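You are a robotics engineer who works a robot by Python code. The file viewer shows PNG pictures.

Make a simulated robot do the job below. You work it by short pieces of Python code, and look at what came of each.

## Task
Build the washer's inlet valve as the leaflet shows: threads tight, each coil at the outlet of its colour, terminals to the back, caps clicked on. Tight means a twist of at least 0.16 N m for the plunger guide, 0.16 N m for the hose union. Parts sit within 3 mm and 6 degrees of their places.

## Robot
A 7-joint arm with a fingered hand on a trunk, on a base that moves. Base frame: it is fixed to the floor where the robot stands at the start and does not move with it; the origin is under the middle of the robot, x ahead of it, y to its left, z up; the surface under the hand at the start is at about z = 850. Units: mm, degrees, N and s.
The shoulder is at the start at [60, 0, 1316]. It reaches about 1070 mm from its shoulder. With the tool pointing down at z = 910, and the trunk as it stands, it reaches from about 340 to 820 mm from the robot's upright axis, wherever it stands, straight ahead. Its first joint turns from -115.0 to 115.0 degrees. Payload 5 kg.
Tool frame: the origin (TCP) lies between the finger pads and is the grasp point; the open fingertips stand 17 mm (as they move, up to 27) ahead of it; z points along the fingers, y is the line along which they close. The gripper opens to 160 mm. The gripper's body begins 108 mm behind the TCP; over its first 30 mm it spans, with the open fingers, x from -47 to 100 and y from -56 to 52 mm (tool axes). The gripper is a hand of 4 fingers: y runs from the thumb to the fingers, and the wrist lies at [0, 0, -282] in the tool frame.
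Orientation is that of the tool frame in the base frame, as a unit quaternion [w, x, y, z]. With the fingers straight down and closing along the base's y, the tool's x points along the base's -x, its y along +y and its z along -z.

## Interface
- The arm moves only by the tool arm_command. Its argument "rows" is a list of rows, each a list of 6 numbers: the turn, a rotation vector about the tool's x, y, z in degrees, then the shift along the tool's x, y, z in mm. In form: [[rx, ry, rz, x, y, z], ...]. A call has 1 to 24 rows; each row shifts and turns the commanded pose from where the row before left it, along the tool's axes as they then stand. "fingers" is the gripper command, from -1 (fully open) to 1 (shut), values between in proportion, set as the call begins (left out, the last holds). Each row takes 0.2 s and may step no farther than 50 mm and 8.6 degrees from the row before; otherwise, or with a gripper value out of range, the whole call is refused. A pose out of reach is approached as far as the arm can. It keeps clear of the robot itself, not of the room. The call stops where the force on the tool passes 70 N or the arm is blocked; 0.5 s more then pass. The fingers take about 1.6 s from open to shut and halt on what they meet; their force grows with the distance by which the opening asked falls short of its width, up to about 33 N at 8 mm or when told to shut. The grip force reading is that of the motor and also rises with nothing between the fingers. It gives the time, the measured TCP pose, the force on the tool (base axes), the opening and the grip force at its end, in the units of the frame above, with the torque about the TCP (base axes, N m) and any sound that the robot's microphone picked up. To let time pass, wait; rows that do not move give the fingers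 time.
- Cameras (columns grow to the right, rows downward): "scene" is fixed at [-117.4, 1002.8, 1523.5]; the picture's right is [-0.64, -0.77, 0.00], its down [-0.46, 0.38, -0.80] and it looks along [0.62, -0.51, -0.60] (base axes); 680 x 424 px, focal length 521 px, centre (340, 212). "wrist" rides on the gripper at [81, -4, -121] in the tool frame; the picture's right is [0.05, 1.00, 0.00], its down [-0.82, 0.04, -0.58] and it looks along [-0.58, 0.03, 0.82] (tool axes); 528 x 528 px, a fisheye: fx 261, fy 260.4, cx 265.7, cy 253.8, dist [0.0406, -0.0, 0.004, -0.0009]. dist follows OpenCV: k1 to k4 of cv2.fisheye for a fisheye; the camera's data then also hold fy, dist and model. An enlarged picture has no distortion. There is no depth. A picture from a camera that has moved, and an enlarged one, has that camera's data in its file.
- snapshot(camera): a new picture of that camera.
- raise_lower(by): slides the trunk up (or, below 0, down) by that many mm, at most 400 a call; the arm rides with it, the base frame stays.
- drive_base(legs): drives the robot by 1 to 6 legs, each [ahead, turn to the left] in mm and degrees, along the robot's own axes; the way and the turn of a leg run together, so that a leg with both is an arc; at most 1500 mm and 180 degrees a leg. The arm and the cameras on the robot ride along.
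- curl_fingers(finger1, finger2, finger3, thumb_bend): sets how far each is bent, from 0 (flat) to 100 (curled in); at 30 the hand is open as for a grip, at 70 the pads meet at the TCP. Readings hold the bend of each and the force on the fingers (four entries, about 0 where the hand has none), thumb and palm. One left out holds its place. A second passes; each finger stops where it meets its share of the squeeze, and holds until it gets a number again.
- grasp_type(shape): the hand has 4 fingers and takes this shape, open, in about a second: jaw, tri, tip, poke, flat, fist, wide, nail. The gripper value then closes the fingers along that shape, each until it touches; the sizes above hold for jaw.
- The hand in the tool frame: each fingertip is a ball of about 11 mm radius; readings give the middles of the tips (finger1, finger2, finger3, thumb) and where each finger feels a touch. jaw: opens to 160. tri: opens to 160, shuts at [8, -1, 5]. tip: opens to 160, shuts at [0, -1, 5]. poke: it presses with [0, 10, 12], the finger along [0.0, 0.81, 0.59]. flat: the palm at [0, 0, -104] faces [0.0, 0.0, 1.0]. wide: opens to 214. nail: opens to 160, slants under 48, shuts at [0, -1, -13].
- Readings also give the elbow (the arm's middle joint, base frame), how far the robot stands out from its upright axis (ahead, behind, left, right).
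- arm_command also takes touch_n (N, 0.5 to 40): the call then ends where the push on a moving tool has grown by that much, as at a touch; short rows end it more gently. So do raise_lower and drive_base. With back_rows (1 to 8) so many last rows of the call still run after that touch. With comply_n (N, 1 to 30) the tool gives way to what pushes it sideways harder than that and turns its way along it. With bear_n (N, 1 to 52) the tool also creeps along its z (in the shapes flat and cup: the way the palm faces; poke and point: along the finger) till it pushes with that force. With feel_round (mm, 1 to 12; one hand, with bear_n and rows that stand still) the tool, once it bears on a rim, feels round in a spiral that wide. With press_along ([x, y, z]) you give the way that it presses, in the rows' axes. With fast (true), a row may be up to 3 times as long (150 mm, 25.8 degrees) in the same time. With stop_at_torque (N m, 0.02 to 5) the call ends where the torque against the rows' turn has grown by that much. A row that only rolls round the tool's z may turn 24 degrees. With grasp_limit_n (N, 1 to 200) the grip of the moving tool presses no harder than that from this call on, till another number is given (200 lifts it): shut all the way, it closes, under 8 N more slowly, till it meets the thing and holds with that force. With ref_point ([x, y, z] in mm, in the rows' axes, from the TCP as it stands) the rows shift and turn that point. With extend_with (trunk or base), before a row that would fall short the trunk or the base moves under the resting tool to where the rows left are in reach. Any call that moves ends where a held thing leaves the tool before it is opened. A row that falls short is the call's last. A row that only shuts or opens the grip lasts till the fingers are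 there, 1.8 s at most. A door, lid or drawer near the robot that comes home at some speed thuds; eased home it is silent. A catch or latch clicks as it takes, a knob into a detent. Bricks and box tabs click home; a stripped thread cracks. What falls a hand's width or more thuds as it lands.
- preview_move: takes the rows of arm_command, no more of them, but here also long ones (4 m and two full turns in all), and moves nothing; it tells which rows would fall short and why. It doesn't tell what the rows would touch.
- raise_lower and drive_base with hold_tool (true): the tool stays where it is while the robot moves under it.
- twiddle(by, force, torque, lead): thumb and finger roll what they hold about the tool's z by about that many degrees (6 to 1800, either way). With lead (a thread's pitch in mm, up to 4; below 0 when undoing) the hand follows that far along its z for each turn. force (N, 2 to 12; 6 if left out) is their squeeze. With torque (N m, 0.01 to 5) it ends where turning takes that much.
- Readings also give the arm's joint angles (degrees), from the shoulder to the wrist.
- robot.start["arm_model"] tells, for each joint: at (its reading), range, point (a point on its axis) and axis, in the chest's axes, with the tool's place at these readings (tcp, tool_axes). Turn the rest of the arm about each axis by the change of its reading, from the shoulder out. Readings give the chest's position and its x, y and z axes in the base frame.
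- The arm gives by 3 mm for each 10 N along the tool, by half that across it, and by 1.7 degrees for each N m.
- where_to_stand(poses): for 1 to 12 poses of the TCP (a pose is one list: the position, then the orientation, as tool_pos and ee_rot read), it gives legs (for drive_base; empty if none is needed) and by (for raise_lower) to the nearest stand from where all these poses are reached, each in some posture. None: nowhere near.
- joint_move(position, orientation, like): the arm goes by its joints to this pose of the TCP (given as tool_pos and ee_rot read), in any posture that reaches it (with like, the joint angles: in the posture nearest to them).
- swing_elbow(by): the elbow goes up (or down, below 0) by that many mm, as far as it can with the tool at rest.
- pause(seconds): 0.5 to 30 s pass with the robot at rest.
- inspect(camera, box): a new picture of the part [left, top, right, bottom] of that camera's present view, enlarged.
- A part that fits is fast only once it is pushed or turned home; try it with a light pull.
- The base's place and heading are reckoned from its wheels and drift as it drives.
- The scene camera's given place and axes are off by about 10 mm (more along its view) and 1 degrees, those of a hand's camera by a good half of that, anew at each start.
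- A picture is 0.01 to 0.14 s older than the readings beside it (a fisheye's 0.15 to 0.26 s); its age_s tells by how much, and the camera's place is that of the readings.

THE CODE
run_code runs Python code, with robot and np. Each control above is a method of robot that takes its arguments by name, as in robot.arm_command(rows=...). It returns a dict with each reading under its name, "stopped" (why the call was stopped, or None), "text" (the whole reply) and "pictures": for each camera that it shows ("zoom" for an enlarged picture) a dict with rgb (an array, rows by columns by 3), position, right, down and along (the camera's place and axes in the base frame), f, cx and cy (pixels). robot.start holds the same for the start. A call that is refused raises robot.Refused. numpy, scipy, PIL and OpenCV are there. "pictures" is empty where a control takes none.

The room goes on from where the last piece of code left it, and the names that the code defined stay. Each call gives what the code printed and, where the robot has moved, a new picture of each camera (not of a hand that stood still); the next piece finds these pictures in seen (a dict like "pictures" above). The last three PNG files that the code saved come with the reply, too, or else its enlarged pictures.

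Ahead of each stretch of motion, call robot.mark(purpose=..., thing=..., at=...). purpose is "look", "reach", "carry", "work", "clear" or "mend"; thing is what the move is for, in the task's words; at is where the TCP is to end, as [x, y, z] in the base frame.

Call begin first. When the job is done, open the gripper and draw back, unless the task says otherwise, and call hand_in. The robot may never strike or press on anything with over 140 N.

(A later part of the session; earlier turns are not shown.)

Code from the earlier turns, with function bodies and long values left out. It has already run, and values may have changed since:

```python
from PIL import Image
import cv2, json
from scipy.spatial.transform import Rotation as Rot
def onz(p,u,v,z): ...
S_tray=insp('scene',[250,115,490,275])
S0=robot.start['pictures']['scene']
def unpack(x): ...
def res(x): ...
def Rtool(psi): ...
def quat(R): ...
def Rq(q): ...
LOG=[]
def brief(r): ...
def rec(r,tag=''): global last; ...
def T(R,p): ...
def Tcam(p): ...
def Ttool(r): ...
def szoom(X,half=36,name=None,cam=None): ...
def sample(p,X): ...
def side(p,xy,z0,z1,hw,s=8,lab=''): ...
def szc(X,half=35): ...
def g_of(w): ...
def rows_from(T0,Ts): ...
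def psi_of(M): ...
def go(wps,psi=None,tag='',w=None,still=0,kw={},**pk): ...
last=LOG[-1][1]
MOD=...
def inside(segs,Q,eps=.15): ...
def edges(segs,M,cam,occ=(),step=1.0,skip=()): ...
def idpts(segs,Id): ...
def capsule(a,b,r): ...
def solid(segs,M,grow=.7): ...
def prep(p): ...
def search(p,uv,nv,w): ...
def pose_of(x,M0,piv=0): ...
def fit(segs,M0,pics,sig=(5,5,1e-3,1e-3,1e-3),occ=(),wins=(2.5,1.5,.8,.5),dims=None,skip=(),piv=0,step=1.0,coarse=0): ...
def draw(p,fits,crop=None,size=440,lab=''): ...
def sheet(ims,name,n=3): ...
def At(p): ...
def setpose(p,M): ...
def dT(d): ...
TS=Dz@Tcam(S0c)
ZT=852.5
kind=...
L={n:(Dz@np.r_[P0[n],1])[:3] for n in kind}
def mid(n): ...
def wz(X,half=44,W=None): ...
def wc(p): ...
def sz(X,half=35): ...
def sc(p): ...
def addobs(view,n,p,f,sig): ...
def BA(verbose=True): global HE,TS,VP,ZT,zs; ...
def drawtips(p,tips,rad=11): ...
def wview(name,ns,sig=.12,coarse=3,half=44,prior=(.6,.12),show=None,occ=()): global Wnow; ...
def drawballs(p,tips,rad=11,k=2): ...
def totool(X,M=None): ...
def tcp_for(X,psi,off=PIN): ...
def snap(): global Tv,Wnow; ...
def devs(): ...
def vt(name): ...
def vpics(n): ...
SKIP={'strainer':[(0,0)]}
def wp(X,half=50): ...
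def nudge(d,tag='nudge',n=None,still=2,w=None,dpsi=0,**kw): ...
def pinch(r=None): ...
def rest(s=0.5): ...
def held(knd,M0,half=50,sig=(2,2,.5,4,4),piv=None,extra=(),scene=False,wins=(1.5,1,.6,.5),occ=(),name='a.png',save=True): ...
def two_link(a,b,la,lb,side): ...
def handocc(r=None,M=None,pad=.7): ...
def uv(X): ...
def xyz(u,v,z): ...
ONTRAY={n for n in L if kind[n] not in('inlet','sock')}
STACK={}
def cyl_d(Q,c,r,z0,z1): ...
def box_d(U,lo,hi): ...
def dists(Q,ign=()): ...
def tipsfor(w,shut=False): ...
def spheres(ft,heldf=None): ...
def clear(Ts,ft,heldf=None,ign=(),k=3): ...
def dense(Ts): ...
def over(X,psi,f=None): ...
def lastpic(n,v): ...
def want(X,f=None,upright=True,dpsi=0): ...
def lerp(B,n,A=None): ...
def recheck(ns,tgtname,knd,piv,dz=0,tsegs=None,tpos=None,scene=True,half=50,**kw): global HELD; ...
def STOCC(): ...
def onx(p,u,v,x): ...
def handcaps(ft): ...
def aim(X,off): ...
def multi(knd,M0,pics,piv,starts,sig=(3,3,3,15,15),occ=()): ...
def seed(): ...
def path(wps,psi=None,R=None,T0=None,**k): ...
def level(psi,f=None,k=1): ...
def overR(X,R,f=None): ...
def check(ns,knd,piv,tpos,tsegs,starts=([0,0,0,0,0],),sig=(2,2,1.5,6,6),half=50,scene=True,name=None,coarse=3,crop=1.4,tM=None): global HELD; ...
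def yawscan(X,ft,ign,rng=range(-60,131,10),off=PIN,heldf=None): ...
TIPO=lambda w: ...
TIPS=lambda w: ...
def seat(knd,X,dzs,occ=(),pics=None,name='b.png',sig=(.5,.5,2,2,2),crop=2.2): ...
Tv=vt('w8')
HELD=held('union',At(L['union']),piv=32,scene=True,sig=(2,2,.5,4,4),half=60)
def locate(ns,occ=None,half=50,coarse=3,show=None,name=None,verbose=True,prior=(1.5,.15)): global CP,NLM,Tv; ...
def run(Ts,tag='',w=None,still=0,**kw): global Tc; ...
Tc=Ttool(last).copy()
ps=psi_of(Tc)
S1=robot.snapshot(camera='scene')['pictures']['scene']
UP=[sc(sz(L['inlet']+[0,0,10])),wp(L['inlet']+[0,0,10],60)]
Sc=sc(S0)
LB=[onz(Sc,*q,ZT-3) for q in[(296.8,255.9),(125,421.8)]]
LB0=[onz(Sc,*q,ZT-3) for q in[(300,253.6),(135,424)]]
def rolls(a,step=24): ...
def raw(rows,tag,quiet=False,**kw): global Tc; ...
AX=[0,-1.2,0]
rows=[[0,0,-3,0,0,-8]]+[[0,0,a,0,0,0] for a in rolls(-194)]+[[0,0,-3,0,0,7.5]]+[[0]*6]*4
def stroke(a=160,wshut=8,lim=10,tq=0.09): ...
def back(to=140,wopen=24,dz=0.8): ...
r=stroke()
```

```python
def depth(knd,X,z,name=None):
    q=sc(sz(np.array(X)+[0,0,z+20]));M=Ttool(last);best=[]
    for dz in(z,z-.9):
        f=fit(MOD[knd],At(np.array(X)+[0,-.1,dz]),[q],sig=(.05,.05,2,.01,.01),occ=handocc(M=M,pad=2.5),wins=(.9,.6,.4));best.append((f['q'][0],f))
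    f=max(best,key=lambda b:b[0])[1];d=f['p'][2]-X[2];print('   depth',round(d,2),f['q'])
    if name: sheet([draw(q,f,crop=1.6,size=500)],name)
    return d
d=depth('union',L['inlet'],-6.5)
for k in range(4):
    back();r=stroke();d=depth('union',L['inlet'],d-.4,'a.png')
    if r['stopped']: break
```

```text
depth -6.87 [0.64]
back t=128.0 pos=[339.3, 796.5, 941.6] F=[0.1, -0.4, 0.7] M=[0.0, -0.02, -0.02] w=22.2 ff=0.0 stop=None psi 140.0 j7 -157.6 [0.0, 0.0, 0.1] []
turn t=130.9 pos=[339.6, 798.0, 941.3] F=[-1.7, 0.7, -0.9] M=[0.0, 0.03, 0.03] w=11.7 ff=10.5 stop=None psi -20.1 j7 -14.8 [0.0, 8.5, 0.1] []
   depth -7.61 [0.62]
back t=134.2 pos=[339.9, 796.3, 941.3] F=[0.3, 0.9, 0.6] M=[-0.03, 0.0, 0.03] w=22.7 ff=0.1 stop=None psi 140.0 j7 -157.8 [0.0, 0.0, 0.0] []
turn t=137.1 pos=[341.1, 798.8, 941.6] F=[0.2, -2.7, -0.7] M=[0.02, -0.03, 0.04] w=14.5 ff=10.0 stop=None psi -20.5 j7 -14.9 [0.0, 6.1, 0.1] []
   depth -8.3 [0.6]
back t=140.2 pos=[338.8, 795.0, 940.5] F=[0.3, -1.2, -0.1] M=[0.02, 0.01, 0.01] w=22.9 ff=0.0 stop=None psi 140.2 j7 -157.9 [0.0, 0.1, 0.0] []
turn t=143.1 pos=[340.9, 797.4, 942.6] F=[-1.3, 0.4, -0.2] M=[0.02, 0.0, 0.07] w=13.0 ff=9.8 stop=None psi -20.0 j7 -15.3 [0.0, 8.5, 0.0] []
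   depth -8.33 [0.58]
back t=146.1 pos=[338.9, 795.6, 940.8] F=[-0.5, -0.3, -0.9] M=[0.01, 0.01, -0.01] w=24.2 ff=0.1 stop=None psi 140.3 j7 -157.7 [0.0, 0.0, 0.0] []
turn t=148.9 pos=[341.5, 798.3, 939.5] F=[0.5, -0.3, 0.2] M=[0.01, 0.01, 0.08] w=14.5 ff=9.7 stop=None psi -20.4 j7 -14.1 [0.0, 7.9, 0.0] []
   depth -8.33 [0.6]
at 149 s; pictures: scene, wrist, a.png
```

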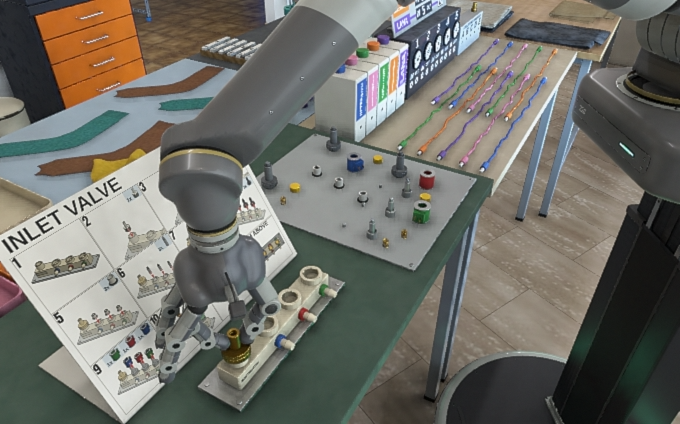

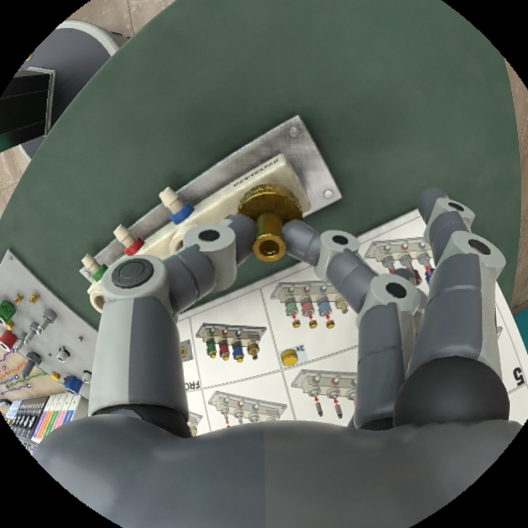

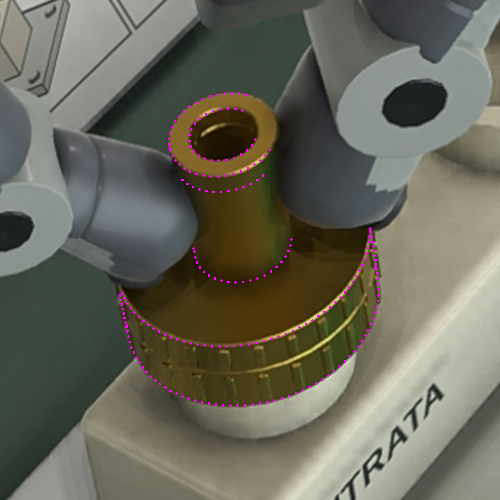

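```python
STACK['union']=(MOD['union'],L['inlet']+[0,-.1,-8.33]);STACK.pop('ring');STACK.pop('strainer')
def Uocc(): return handocc()+STOCC()
locate(['b','r','g','inlet'],occ=Uocc(),coarse=3,half=55,prior=(2.5,.25))
seed()
tgt=tcp_for(L['inlet']+[0,0,-0.3],115,[0,-1.3,6]);here=Tc[:3,3].copy()
Ts=[T(Rtool(p),here) for p in (-20+8,10,34,58,80,96)]+lerp(T(Rtool(115),tgt+[0,0,3]),3,T(Rtool(96),here))+[T(Rtool(115),tgt)]
ftw=[[30,121,-12],[0,38,11],[-30,121,-12],[0,-41,7]]
print(clear(Ts,ftw,k=4))
rows=[[0]*6]+rows_from(Tc,Ts)+[[0]*6]*4
for w in rows[1:7]: w[:2]=[0,0];w[3:]=[0,0,0]
print(np.array(rows))
```

```text
locate [0. 0. 0. 0. 0. 0.] {} 
  true-cmd [-0.91  0.74  0.45] tilt [-0.45  0.22 -0.49]
[(5.6, 'union'), (11.4, 'inlet'), (14.4, 'body'), (21.8, 'b')]
[[  0.     0.     0.     0.     0.     0.  ]
 [  0.     0.    -8.     0.     0.     0.  ]
 [  0.     0.   -22.     0.     0.     0.  ]
 [  0.     0.   -24.     0.     0.     0.  ]
 [  0.     0.   -24.     0.     0.     0.  ]
 [  0.     0.   -22.     0.     0.     0.  ]
 [  0.     0.   -16.     0.     0.     0.  ]
 [  0.     0.    -6.33   0.4    0.85   6.27]
 [  0.     0.    -6.33   0.3    0.89   6.27]
 [  0.     0.    -6.33   0.2    0.92   6.27]
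 [  0.     0.    -0.     0.     0.     3.  ]
 [  0.     0.     0.     0.     0.     0.  ]
 [  0.     0.     0.     0.     0.     0.  ]
 [  0.     0.     0.     0.     0.     0.  ]
 [  0.     0.     0.     0.     0.     0.  ]]
at 149 s; pictures: 392_zoom.png, 393_zoom.png, 394_zoom.png
```

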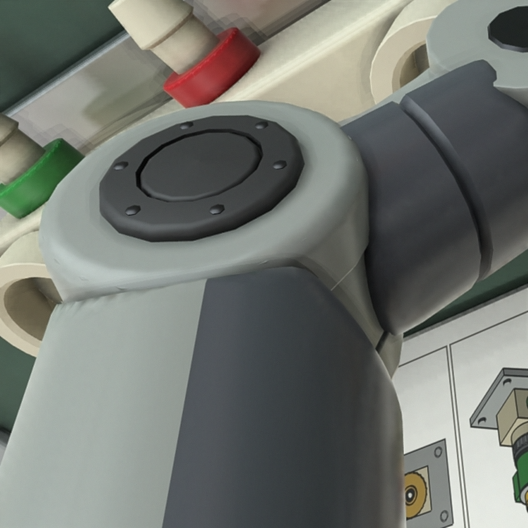

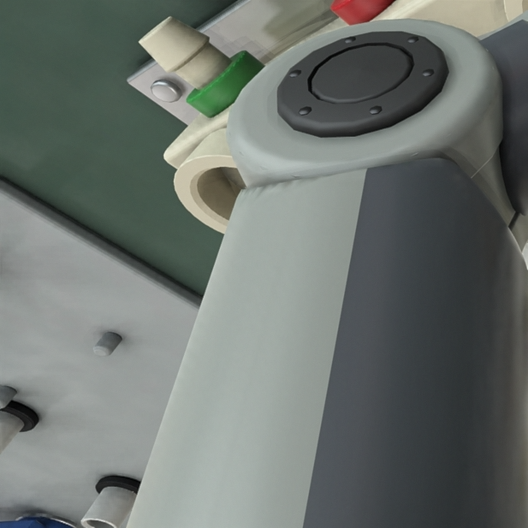

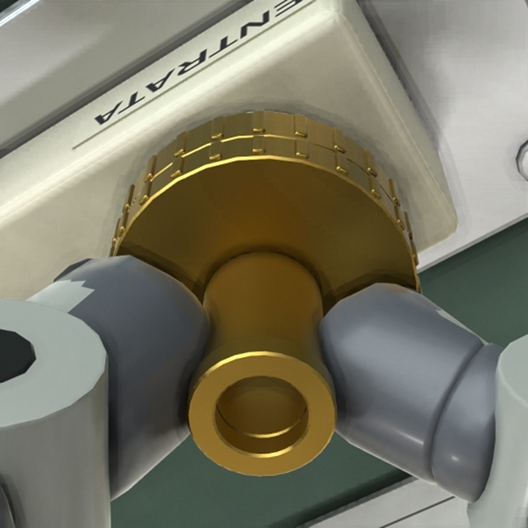

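```python
robot.mark(purpose='work',thing='hose union',at=tgt.tolist())
r=raw(rows,'to nut',fingers=g_of(57));print(r['fingertips'])
locate(['b','r','g','inlet'],occ=Uocc(),coarse=4,half=55,prior=(2.5,.25))
print('nut in tool',totool(L['inlet']+[0,0,-0.8],Tv),pinch())
sheet([draw(p,dict(segs=MOD['union'],M=At(STACK['union'][1]),occ=handocc()),crop=1.8,size=600) for p in(wp(L['inlet'],80),sc(sz(L['inlet'])))],'a.png')
```

```text
to nut t=153.1 pos=[339.3, 795.4, 918.2] F=[-0.7, 0.0, 0.1] M=[-0.03, -0.02, -0.03] w=55.9 ff=0.1 stop=None psi 114.9 j7 -133.5 [0.0, 0.1, 0.0] ['mean force: [0.16, -0.04, -0.02]']
[[29.5, 124.2, -14.6], [-0.7, 38.8, 6.5], [-29.6, 123.8, -15.7], [-0.3, -41.2, 4.2]]
locate [ 0.05  0.05 -0.   -1.97  2.39  0.27] {'b': (0.01, 0.71)} 
  true-cmd [-0.26 -0.44  0.55] tilt [-0.06  0.19 -0.23]
nut in tool [-0.3  -1.74  7.05] [-0.5  -1.2   5.35]
at 153 s; pictures: scene, wrist, a.png
```

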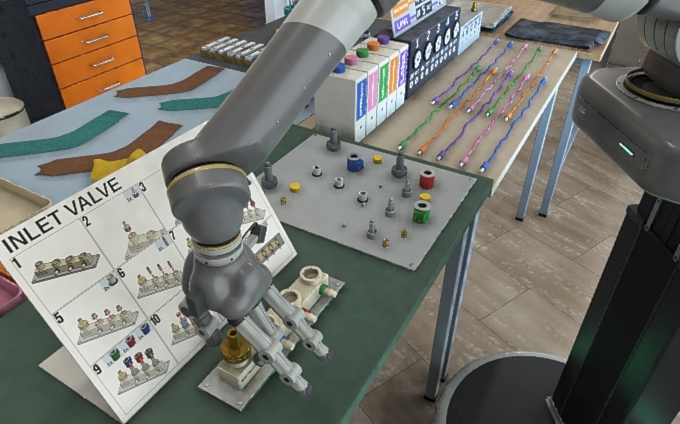

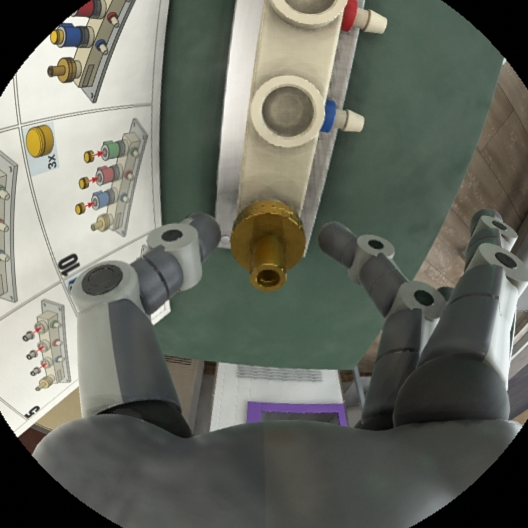

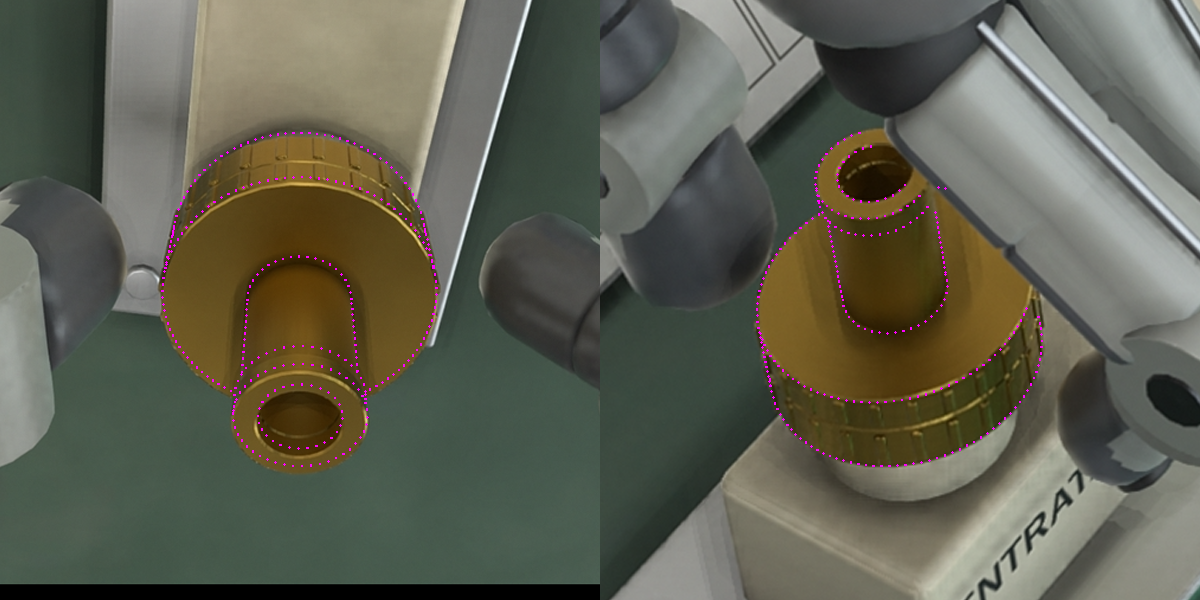

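```python
K0=sz(L['inlet'])
r=raw([[0]*6]*3,'grip',fingers=g_of(30),grasp_limit_n=20);print(r['fingertips'],r.get('touch'))
r=raw([[0,0,2.2,0,0,0]]*24,'tighten',ref_point=AX,stop_at_torque=0.21)
ms=[]
r=rest(0.5);print(r['text'])
K1=sz(L['inlet']);Image.fromarray(np.hstack([K0['rgb'],K1['rgb']])).save('a.png')
```

```text
grip t=154.8 pos=[339.6, 794.2, 917.6] F=[0.4, 0.5, -0.1] M=[0.05, 0.0, -0.07] w=36.3 ff=20.5 stop=None psi 114.8 j7 -133.4 [0.1, 18.3, 0.0] ['mean force: [0.09, 0.25, 0.11]']
[[29.8, 98.8, 1.7], [-0.6, 26.6, 6.2], [-29.4, 99.4, 1.6], [-0.1, -30.5, 3.6]] [None, [0.9, 20.7, 6.8], None, [-0.7, -20.9, 4.1]]
tighten t=158.0 pos=[339.5, 795.7, 918.2] F=[1.3, -0.8, -0.4] M=[0.0, 0.03, 0.14] w=36.2 ff=20.4 stop=stopped in row 8: the torque grew by the amount asked; the commanded pose is now the measured one psi 101.0 j7 -120.8 [0.1, 17.4, 0.0] []
rest t=158.5 pos=[339.6, 795.7, 918.1] F=[1.5, -1.4, 0.2] M=[0.0, -0.01, 0.12] w=36.2 ff=19.9 stop=None
time: 158.5
tool_pos: [339.6, 795.7, 918.1]
ee_rot: [0.003, 0.772, -0.636, -0.002]
ft_force: [1.5, -1.4, 0.2]
mean force: [1.18, -1.11, 0.26]
moment: [0.0, -0.01, 0.12]
gripper_width: 36.2
finger_force: 19.9
shape: tip
bend: [27.0, 62.0, 26.0, 60.0]
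finger forces: [0.0, 17.5, 0.0, 0.0, 18.4, 0.1]
fingertips: [[29.8, 94.2, 5.3], [-0.6, 26.6, 6.2], [-30.4, 96.2, 5.8], [-0.1, -30.5, 3.6]]
touch: [-, [0.4, 19.6, 5.4], -, [0.4, -21.0, 4.1]]
joint angles: [-0.9, 67.4, 23.1, 69.1, -43.5, 57.5, -120.7]
elbow: [296.6, 480.3, 1429.1]
trunk travel left (down, up): [-925.0, 65.0]
robot x, y, heading: [72.1, 110.8, 55.7]
stands out: [786.0, 302.0, 345.0, 345.0]
chest position: [73.0, 110.7, 1315.8]
chest axes: [[0.5601, 0.8284, -0.0001], [-0.8284, 0.5601, 0.0], [0.0001, 0.0, 1.0]]
at 158 s; pictures: scene, wrist, a.png
```

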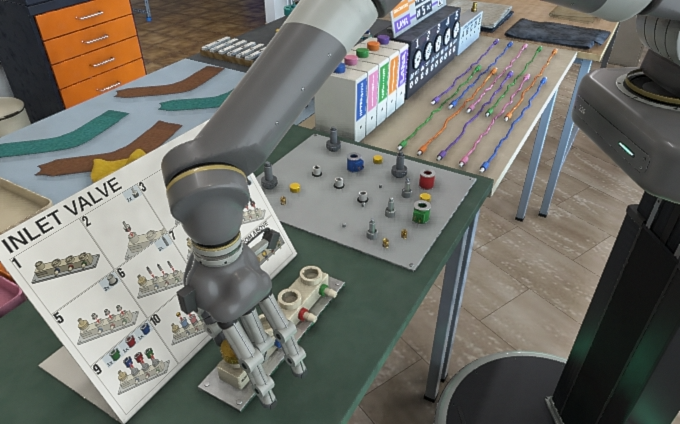

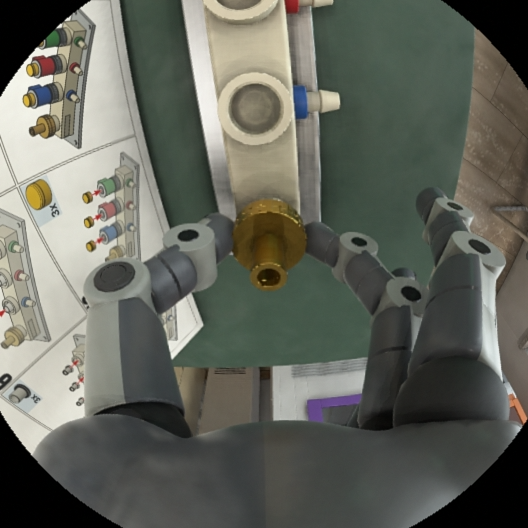

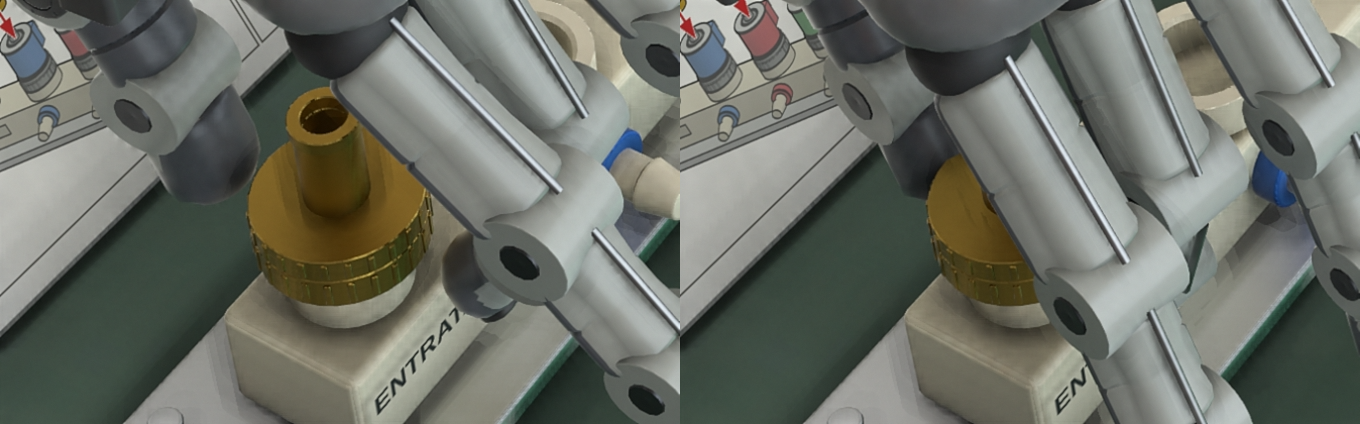

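```python
r=raw([[0,0,1.5,0,0,0]]*12,'tighten',ref_point=AX,stop_at_torque=0.11)
r=rest(0.5)
```

```text
tighten t=160.6 pos=[339.6, 795.9, 918.1] F=[0.3, -0.1, 0.6] M=[-0.02, 0.05, 0.2] w=36.2 ff=20.2 stop=stopped in row 5: the torque grew by the amount asked; the commanded pose is now the measured one psi 95.1 j7 -115.6 [0.1, 17.9, 0.1] []
rest t=161.1 pos=[339.6, 795.9, 918.1] F=[0.4, 0.6, 0.6] M=[-0.02, 0.0, 0.21] w=36.2 ff=20.3 stop=None
at 161 s; pictures: scene, wrist
```

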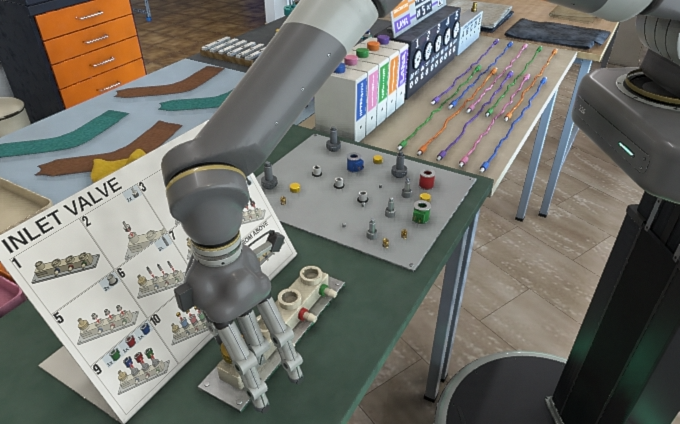

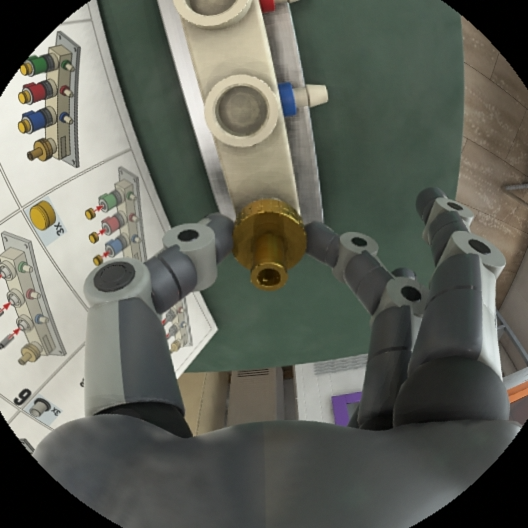

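```python
r=raw([[0,0,1.0,0,0,0]]*3+[[0]*6]*2,'tighten',ref_point=AX)
r=rest(0.5)
print([ (t,x['moment'][2]) for t,x in LOG if t in('rest','carry','down','back')][-22:])
```

```text
tighten t=162.1 pos=[339.6, 796.0, 918.1] F=[0.3, -1.1, 1.3] M=[0.0, 0.02, 0.28] w=36.2 ff=20.4 stop=None psi 92.8 j7 -113.5 [0.1, 18.3, 0.1] ['mean force: [0.29, -0.27, 0.15]']
rest t=162.6 pos=[339.6, 796.0, 918.1] F=[0.2, 0.0, -0.1] M=[-0.01, 0.0, 0.29] w=36.2 ff=19.8 stop=None
[('down', -0.01), ('rest', 0.02), ('rest', 0.04), ('carry', -0.01), ('down', 0.01), ('down', 0.02), ('rest', 0.02), ('carry', 0.01), ('rest', -0.04), ('rest', 0.01), ('down', 0.0), ('down', -0.03), ('carry', 0.01), ('rest', -0.04), ('back', -0.01), ('back', -0.02), ('back', 0.03), ('back', 0.01), ('back', -0.01), ('rest', 0.12), ('rest', 0.21), ('rest', 0.29)]
at 163 s; pictures: scene, wrist
```

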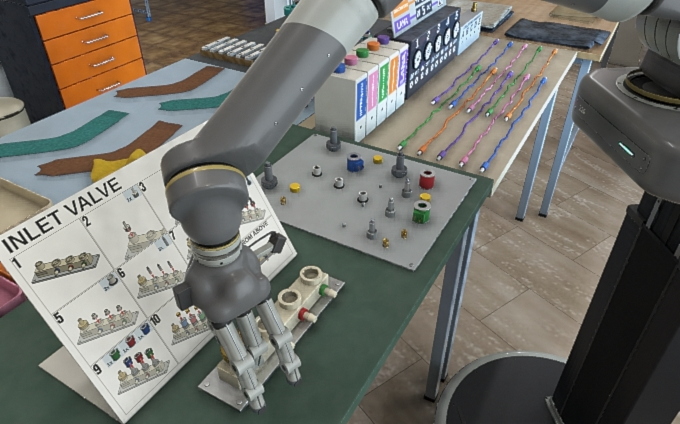

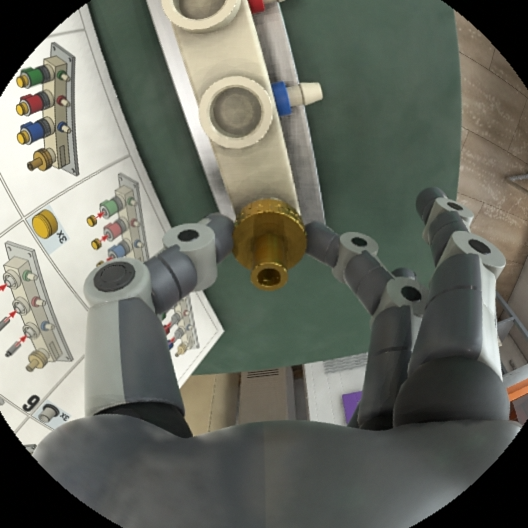

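```python
def yawbest(n,h,w,wp_,rng=range(20,141,10)):
    out=[]
    for ps in rng:
        M=T(Rtool(ps),tcp_for(L[n]+[0,0,h],ps));c=min(clear([M],TIPO(w),None,(n,'table'),1)[0],clear([M],TIPS(wp_),None,(n,'table'),1)[0],clear([M],[[30,108,-2]]+TIPS(wp_)[1:2]+[[-30,108,-2]]+TIPS(wp_)[3:],None,(n,'table'),1)[0]);out.append(f"{ps}:{c[0]:.0f}({c[1]})")
    print(n,' '.join(out))
for n in['dia1','dia2','dia3']: yawbest(n,15.3,32,17)
print(robot.preview_move(rows=rows_from(Tc,path([Tc[:3,3]+[0,0,80],L['dia3']+[0,0,60]],120)))['text'])
```

```text
dia1 20:4(cap1) 30:-3(cap1) 40:0(cap1) 50:11(cap1) 60:16(dia2) 70:9(dia2) 80:6(dia2) 90:9(dia2) 100:9(dia2) 110:2(blue) 120:-11(blue) 130:-23(blue) 140:-23(blue)
dia2 20:2(blue) 30:2(blue) 40:3(blue) 50:6(blue) 60:10(blue) 70:4(dia3) 80:3(dia3) 90:11(dia3) 100:8(dia3) 110:2(dia3) 120:6(dia3) 130:15(dia3) 140:3(g3)
dia3 20:24(pl1) 30:8(pl1) 40:-11(pl1) 50:-0(pl1) 60:5(pl1) 70:-13(pl1) 80:-4(pl2) 90:-14(green) 100:-14(green) 110:-6(green) 120:-14(green) 130:-15(green) 140:-11(pl3)
every row is in reach
fingertips at the last pose, as now bent (base frame): [[494.0, 273.0, 910.0], [537.0, 332.0, 908.0], [463.0, 324.0, 910.0], [587.0, 361.0, 910.0]]
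at 163 s; pictures: scene, wrist
```

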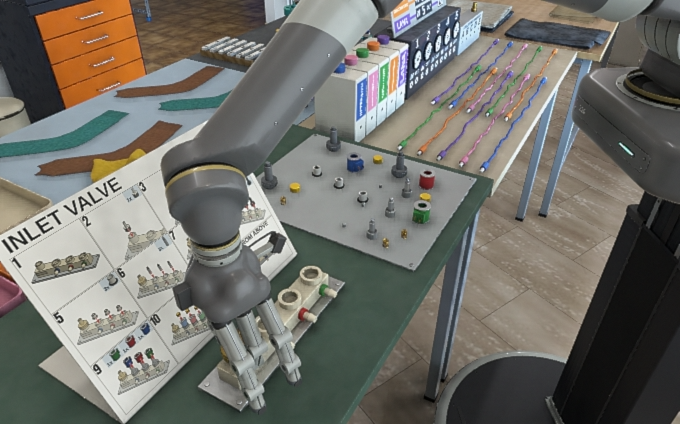

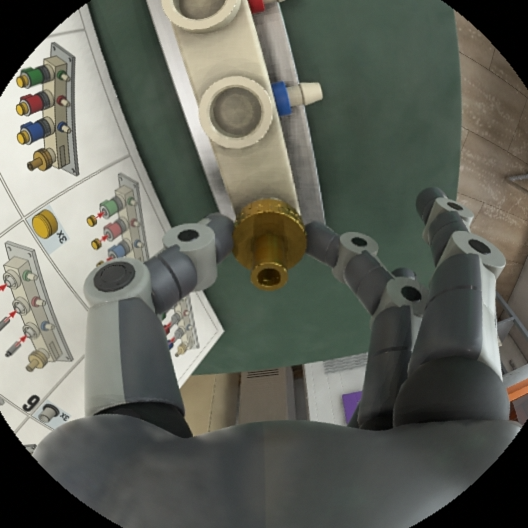

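```python
Sq=setpose(S_tray,TS)
for i,q in enumerate([(271,292),(321,237),(367,189)]):
    X=onz(Sq,*q,ZT+3);X[2]=ZT;STACK[f'peg{i}']=([(4,0,0,6.5)],X);print(uv(X))
def STOCC():
    out=[]
    for n,(sg,c) in STACK.items():
        o=solid(sg,At(c),1);o.own=n;out.append(o)
    return out
def traylm(n,k=7):
    c=[m for m in ONTRAY if kind[m]!='sp' or m==n];c.sort(key=lambda m:np.linalg.norm(L[m]-L[n])*(1+.3*(kind[m] in('coil','g'))));return c[:k+2]
UB=uv(L['b'])[0]
def travel_to(n,ps,h,up=14,w=None,lift=60,zmid=975,first_still=False,vmax=42):
    here=Tc[:3,3].copy();tgt=tcp_for(L[n]+[0,0,h+up],ps);ut=uv(tgt)
    wps=[here+[0,0,lift]]
    if uv(here)[1]>330 and ut[0]>640: wps.append(xyz(UB+15,260,zmid))
    wps+=[tgt*[1,1,0]+[0,0,max(zmid-15,tgt[2]+30)],tgt]
    Ts=path(wps,ps,rad=45,vmax=vmax,acc=12)
    ft=TIPO(w if w else last['gripper_width']);c=clear(dense(Ts)[3:],ft,None,('table',),3);print(len(Ts),'rows, clear',c)
    return Ts,c
locate(['b','r','g'],occ=Uocc(),coarse=3,half=55,prior=(2.5,.25));seed()
Tc[:3,:3]=Rtool(psi_of(Tc))
Ts,c=travel_to('dia3',20,15.3,w=54,lift=70)
robot.mark(purpose='clear',thing='hose union',at=(Tc[:3,3]+[0,0,70]).tolist())
r=run([],'open',w=54,still=1)
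robot.mark(purpose='reach',thing='diaphragm',at=tcp_for(L['dia3']+[0,0,15.3],20).tolist())
r=run(Ts,'travel',still=min(4,24-len(Ts)))
locate(traylm('dia3'),coarse=4,prior=(2.5,.25),name='w11')
print(totool(L['dia3']+[0,0,15.3],Tv),pinch())
```

```text
[636.22 233.45 855.35]
[636.89 147.83 855.35]
[635.75  63.87 855.35]
locate [ 0.04  0.04  0.01 -1.78  1.67 -0.02] {'b': (0.01, 0.81)} 
  true-cmd [-0.48  0.86 -0.6 ] tilt [-0.19  0.34  0.5 ]
19 rows, clear [(10.0, 'union'), (17.4, 'peg1'), (18.6, 'inlet')]
open t=164.1 pos=[339.6, 796.1, 918.1] F=[0.6, -0.2, -0.1] M=[-0.01, -0.01, -0.03] w=53.7 ff=0.0 stop=None dev [ 2.4  -0.64  0.42] [-0.17  0.48 -0.  ] ['mean force: [0.4, -0.08, -0.06]']
travel t=168.9 pos=[560.6, 347.2, 889.2] F=[0.0, -1.0, 0.3] M=[0.01, -0.02, 0.02] w=53.8 ff=0.1 stop=None dev [-0.79  0.56 -0.25] [-0.1   0.56  0.04] ['mean force: [0.06, -0.08, 0.2]']
locate [ 0.03 -0.19 -0.03 -0.63  0.07 -1.37] {'dia3': (0.16, 0.83), 'dia2': (0.16, 0.66), 'pl2': (0.18, 0.73), 'pl3': (0.18, 0.57), 'pl1': (0.03, 0.51), 'cap2': (0.12, 0.81), 'dia1': (0.21, 0.63), 'cap1': (0.19, 0.65), 'cap3': (0.29, 0.39)} 
  true-cmd [-1.3  -1.08 -0.74] tilt [-0.36  0.25 -0.04]
[-1.5  -0.45 18.05] [ 0.  -0.3  5.5]
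at 169 s; pictures: scene, wrist, 427_zoom.png, 428_zoom.png, 429_zoom.png
```

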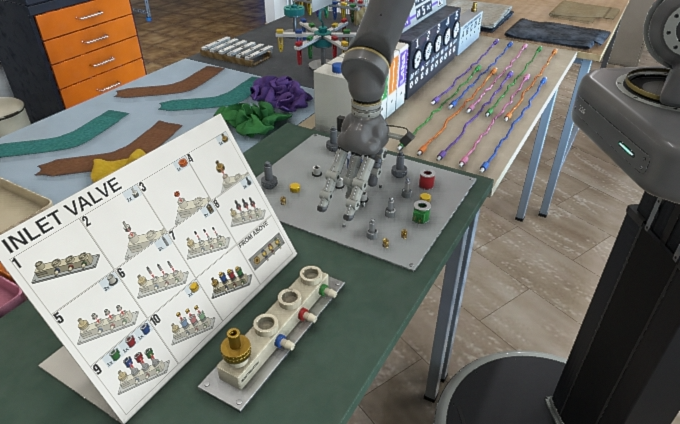

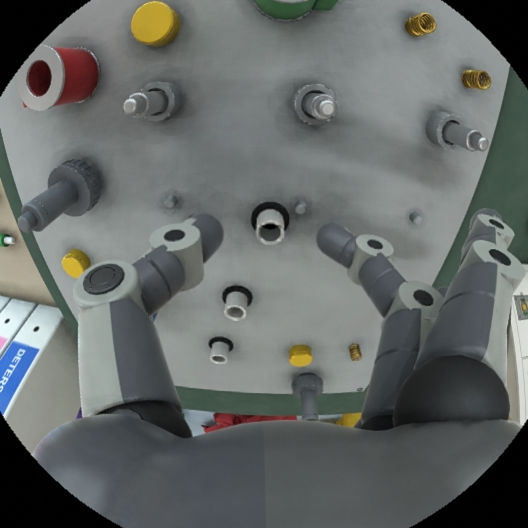

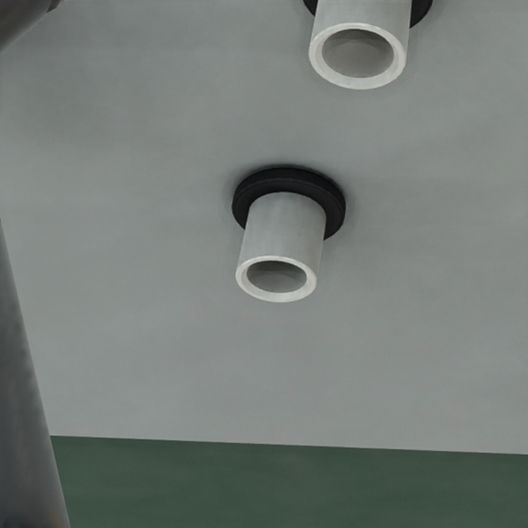

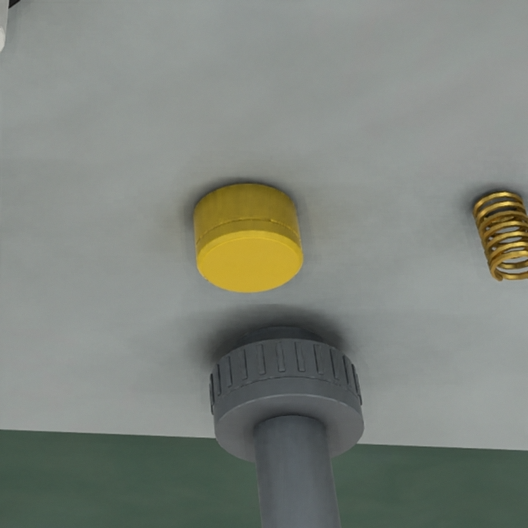

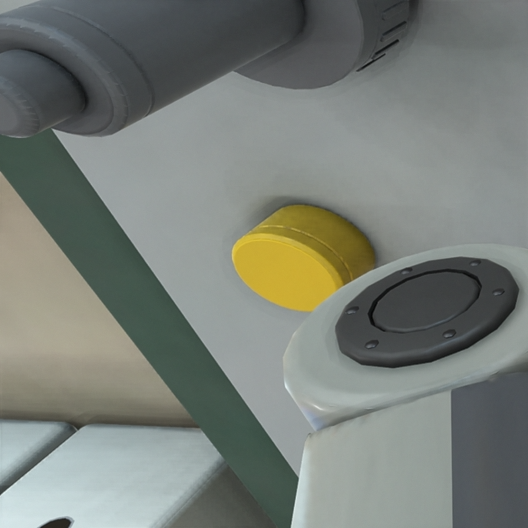

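```python
BA(False);Tv=vt('w11');CP=VP['w11']
X=STACK['peg1'][1];f=fit([(3.5,0,0,6)],At(X),[wp(X,44),sc(sz(X))],sig=(3,3,.05,.01,.01),dims=[(0,0),(0,3)],coarse=3);print(f['x'],f['segs'],f['q'])
for k in range(3): STACK[f'peg{k}']=([tuple(map(float,f['segs'][0]))],f['p'] if k==1 else STACK[f'peg{k}'][1])
Tc[:3,:3]=Rot.from_rotvec(np.radians([-.35,.3,0])).as_matrix()@Tc[:3,:3];seed()
PIN=np.array([0,-1.2,4.9])
def descend(n,ps,h,w,off=None,chk=True):
    tgt=tcp_for(L[n]+[0,0,h],ps,PIN if off is None else off)
    Ts=path([tgt+[0,0,5],tgt],ps,vmax=6,acc=4,vend=2.5,rad=4)
    print(len(Ts),'rows, clear',clear(dense(Ts)[-2:],TIPO(w),None,('table',),3))
    r=run(Ts,'down',w=w,still=4)
    return centre(n,h,off)
def centre(n,h,off=None):
    locate(traylm(n),coarse=2,verbose=False)
    f=fit(MOD[kind[n]],At(L[n]),[wp(L[n]+mid(n),50)],sig=(3,3,.01,.01,.01),occ=handocc(),wins=(1,.6,.4),skip=SKIP.get(kind[n],()))
    e=totool(f['p']+[0,0,h],Tv)-(PIN if off is None else off);print('  landmarks',NLM,'map error',f['x'][:2],f['q'],'grasp point minus pinch',e,'pinch',pinch());return e
e=descend('dia3',-4,15.3,28)
```

```text
[-1.07  0.16 -0.    0.   -0.    0.09  0.72] [[np.float64(3.5875751637826587), 0, 0, np.float64(6.719736426514846)]] [0.95, 0.55]
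5 rows, clear [(3.8, 'dia3'), (8.5, 'peg1'), (24.9, 'peg2')]
down t=170.8 pos=[562.1, 347.1, 876.7] F=[0.2, -0.1, 0.0] M=[0.0, 0.0, 0.0] w=27.4 ff=0.2 stop=None dev [0.14 0.37 0.78] [ 0.24  0.34 -0.24] ['mean force: [0.15, -0.01, -0.42]']
  landmarks 8 map error [ 0.29 -0.54] [0.24] grasp point minus pinch [0.17 0.34 0.11] pinch [ 0.3  -1.45  4.75]
at 171 s; pictures: scene, wrist, 442_zoom.png, 443_zoom.png, 444_zoom.png
```

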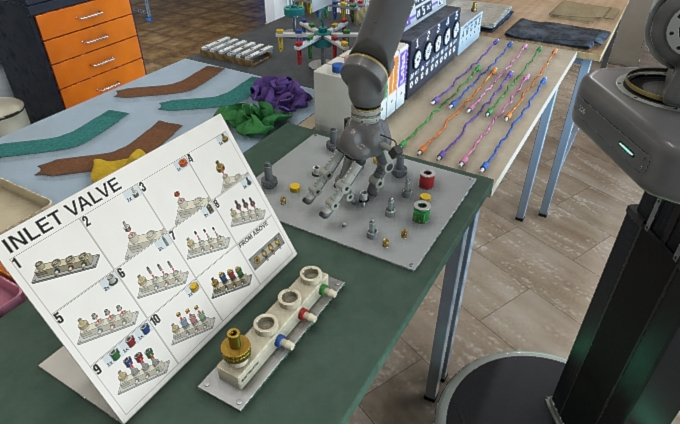

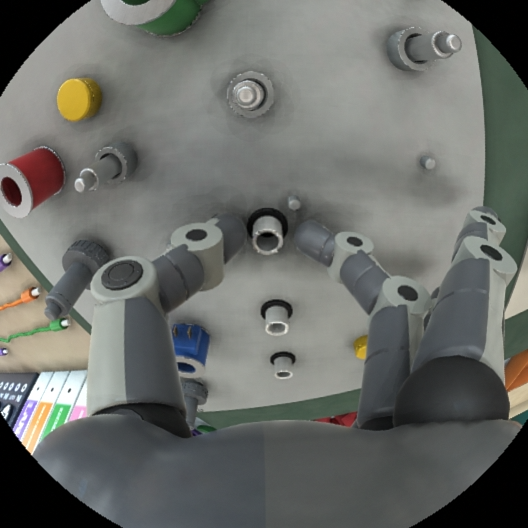

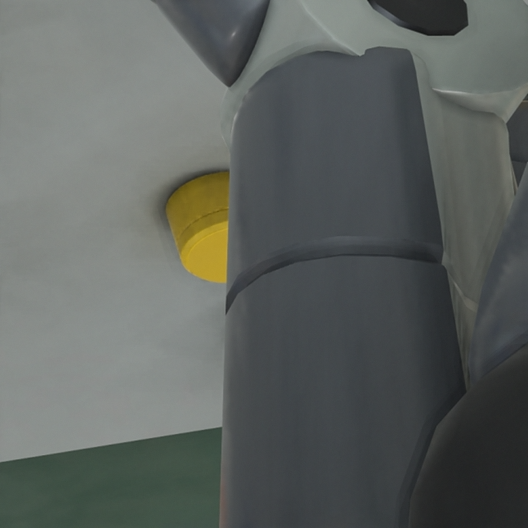

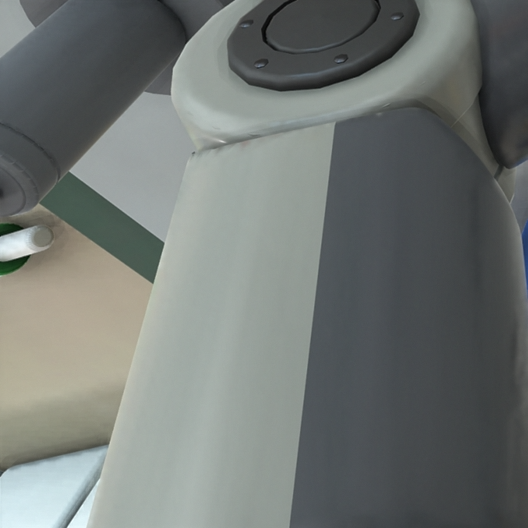

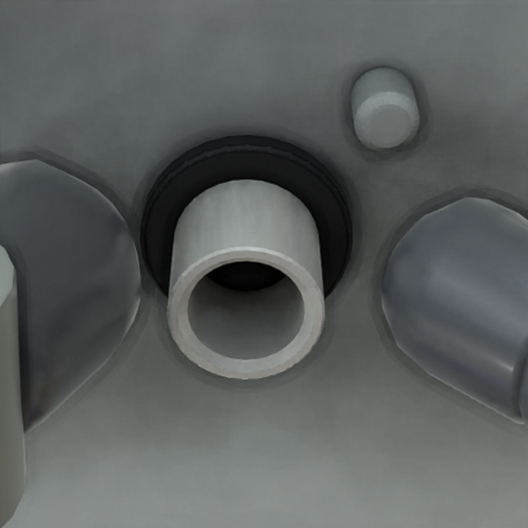

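```python
def centre(n,h,off=None,show='a.png'):
    locate([m for m in traylm(n) if m!=n],coarse=2,verbose=False);p=wp(L[n]+mid(n),50)
    f=fit(MOD[kind[n]],At(L[n]),[p],sig=(3,3,.01,.01,.01),occ=handocc(),coarse=4,wins=(1,.6,.4),skip=SKIP.get(kind[n],()))
    e=totool(f['p']+[0,0,h],Tv)-(PIN if off is None else off);print('  landmarks',NLM,'map error',f['x'][:2],f['q'],'grasp point minus pinch',e,'pinch',pinch())
    if f['q'][0]>.4 and np.hypot(*f['x'][:2])>.5: MOVED[n]=f['p'].copy()
    if show: sheet([draw(p,f,crop=2.2,size=500)],show)
    return e
MOVED={}
e=centre('dia3',15.3);print(last['fingertips'])
```

```text
landmarks 7 map error [ 0.28 -1.92] [0.77] grasp point minus pinch [ 0.11 -1.    0.15] pinch [ 0.3  -1.45  4.75]
[[29.8, 122.5, -13.4], [0.8, 23.2, 5.7], [-29.5, 123.4, -13.6], [-0.2, -26.1, 3.8]]
at 171 s; pictures: a.png
```

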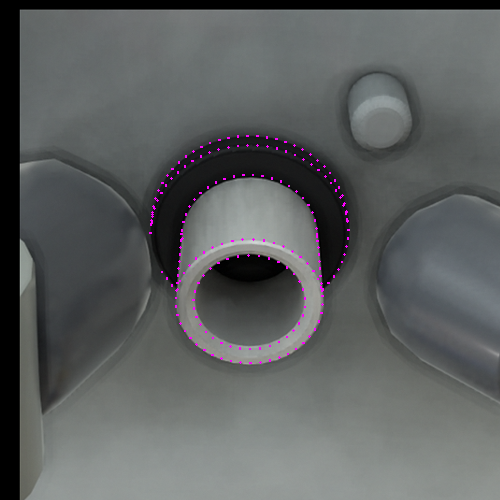

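```python
PIN=np.array([0,-0.9,4.9])
def grab(n,h,width,lim=5,e=None,sig=(2,2,.6,4,4),scene=True,tol=.8,short=7):
    global HELD
    if e is not None and np.hypot(e[0],e[1])>tol: raw([[0,0,0,e[0],e[1],e[2] if abs(e[2])>.7 else 0]],'centre')
    r=run([],'close',w=max(width-short,0),still=4,grasp_limit_n=lim);print('  ',r['fingertips'],r['finger forces'],r.get('touch'))
    ONTRAY.discard(n);X=MOVED.get(n,L[n]);knd={'plh':'pl'}.get(kind[n],kind[n])
    locate([m for m in traylm(n) if m!=n],coarse=2,verbose=False);seed()
    pics=[wp(X+mid(n),55),sc(sz(X+mid(n)))]
    HELD=multi(knd,At(X),pics if scene else pics[:1],h,[[0,0,0,0,0],[*(Tv[:3,:3]@PIN+Tv[:3,3]-X)[:2],0,0,0]],sig=sig,occ=[solid([(11,7.2,0,13)],At(L[n]),.2)] if knd=='pl' else ())
    sheet([draw(p,HELD,crop=1.6,size=500) for p in pics],'b.png');return HELD
def carry(X,ps,lift=None,zmid=985,R=None,vmax=42,over_=25,go_=True,ign=()):
    here=Tc[:3,3].copy();Rf=Rtool(ps) if R is None else R;tgt=overR(X,Rf);hb=HELD['inhand'][2,3]
    z1=max(ZT+72+hb,here[2]+45) if lift is None else here[2]+lift
    wps=[here*[1,1,0]+[0,0,z1]]
    if uv(here)[0]>640: wps.append(xyz(UB+15,270,max(zmid-25+hb,z1)))
    wps+=[tgt+[0,0,over_],tgt]
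    Ts=path(wps,R=Rf,rad=45,vmax=vmax,acc=11)
    c=clear(dense(Ts)[2:],last['fingertips'],HELD,('table',)+tuple(ign),4);print(len(Ts),'rows, clear',c)
    if not go_: return Ts
    assert c[0][0]>3
    r=run(Ts,'carry',still=min(4,24-len(Ts)))
    if len(Ts)>21: rest(.6)
    return r
grab('dia3',15.3,17.4,e=e+[0,-.3,0],lim=5)
robot.mark(purpose='carry',thing='diaphragm',at=overR(L['g']+[0,0,-3],Rtool(0)).tolist())
carry(L['g']+[0,0,5],0,over_=35)
BODY=['g','r','b','inlet']
e=check(BODY,'dia',15,L['g'],MOD['sock'],coarse=4,name='w12')
```

```text
centre t=171.5 pos=[562.7, 347.0, 876.1] F=[0.1, -0.3, 0.7] M=[-0.04, -0.02, 0.0] w=27.4 ff=0.0 stop=None psi -4.1 j7 -64.7 [0.1, 0.1, 0.0] []
close t=173.1 pos=[562.6, 347.1, 876.1] F=[-0.6, -1.0, -0.5] M=[0.0, 0.02, 0.01] w=13.1 ff=4.6 stop=None dev [0.84 1.67 0.18] [ 0.36  0.33 -0.13] ['mean force: [-0.05, 0.23, 0.12]']
   [[29.8, 111.9, -4.1], [0.1, 16.9, 6.7], [-29.7, 107.8, -2.2], [0.6, -18.6, 4.2]] [0.0, 4.0, 0.0, 0.0, 4.1, 0.0] [None, [-0.5, 9.0, 6.2], None, [0.7, -7.4, 4.1]]
dia [0.78, 0.45] bottom in tool [ 0.29 -0.62 19.73] axis in tool [0.57 1.19] lean [-0.16  1.13]
14 rows, clear [(4.7, 'g'), (14.7, 'peg1'), (16.7, 'body'), (17.5, 'b')]
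carry t=176.8 pos=[407.6, 606.6, 927.8] F=[-0.8, 0.0, -0.3] M=[0.01, 0.0, 0.01] w=13.0 ff=5.2 stop=None dev [-0.36 -1.69  2.3 ] [ 0.34 -0.11 -0.11] ['mean force: [-0.07, -0.27, -0.02]']
locate [-0.01 -0.01 -0.01  0.43 -0.49  0.3 ] {'g': (0.02, 0.62), 'r': (0.03, 0.68), 'b': (0.01, 0.69)} 
  true-cmd [ 0.41 -2.58  2.43] tilt [ 0.05 -0.23 -0.23]
dia [0.69, 0.45] bottom in tool [ 0.31 -0.62 19.33] axis in tool [1.05 1.51] lean [-1.27  1.46]
  bottom minus target [ 0.47 -2.56  7.82] tips [0.1, 16.9, 6.7] [0.6, -18.6, 4.2]
at 177 s; pictures: scene, wrist, b.png, a.png
```

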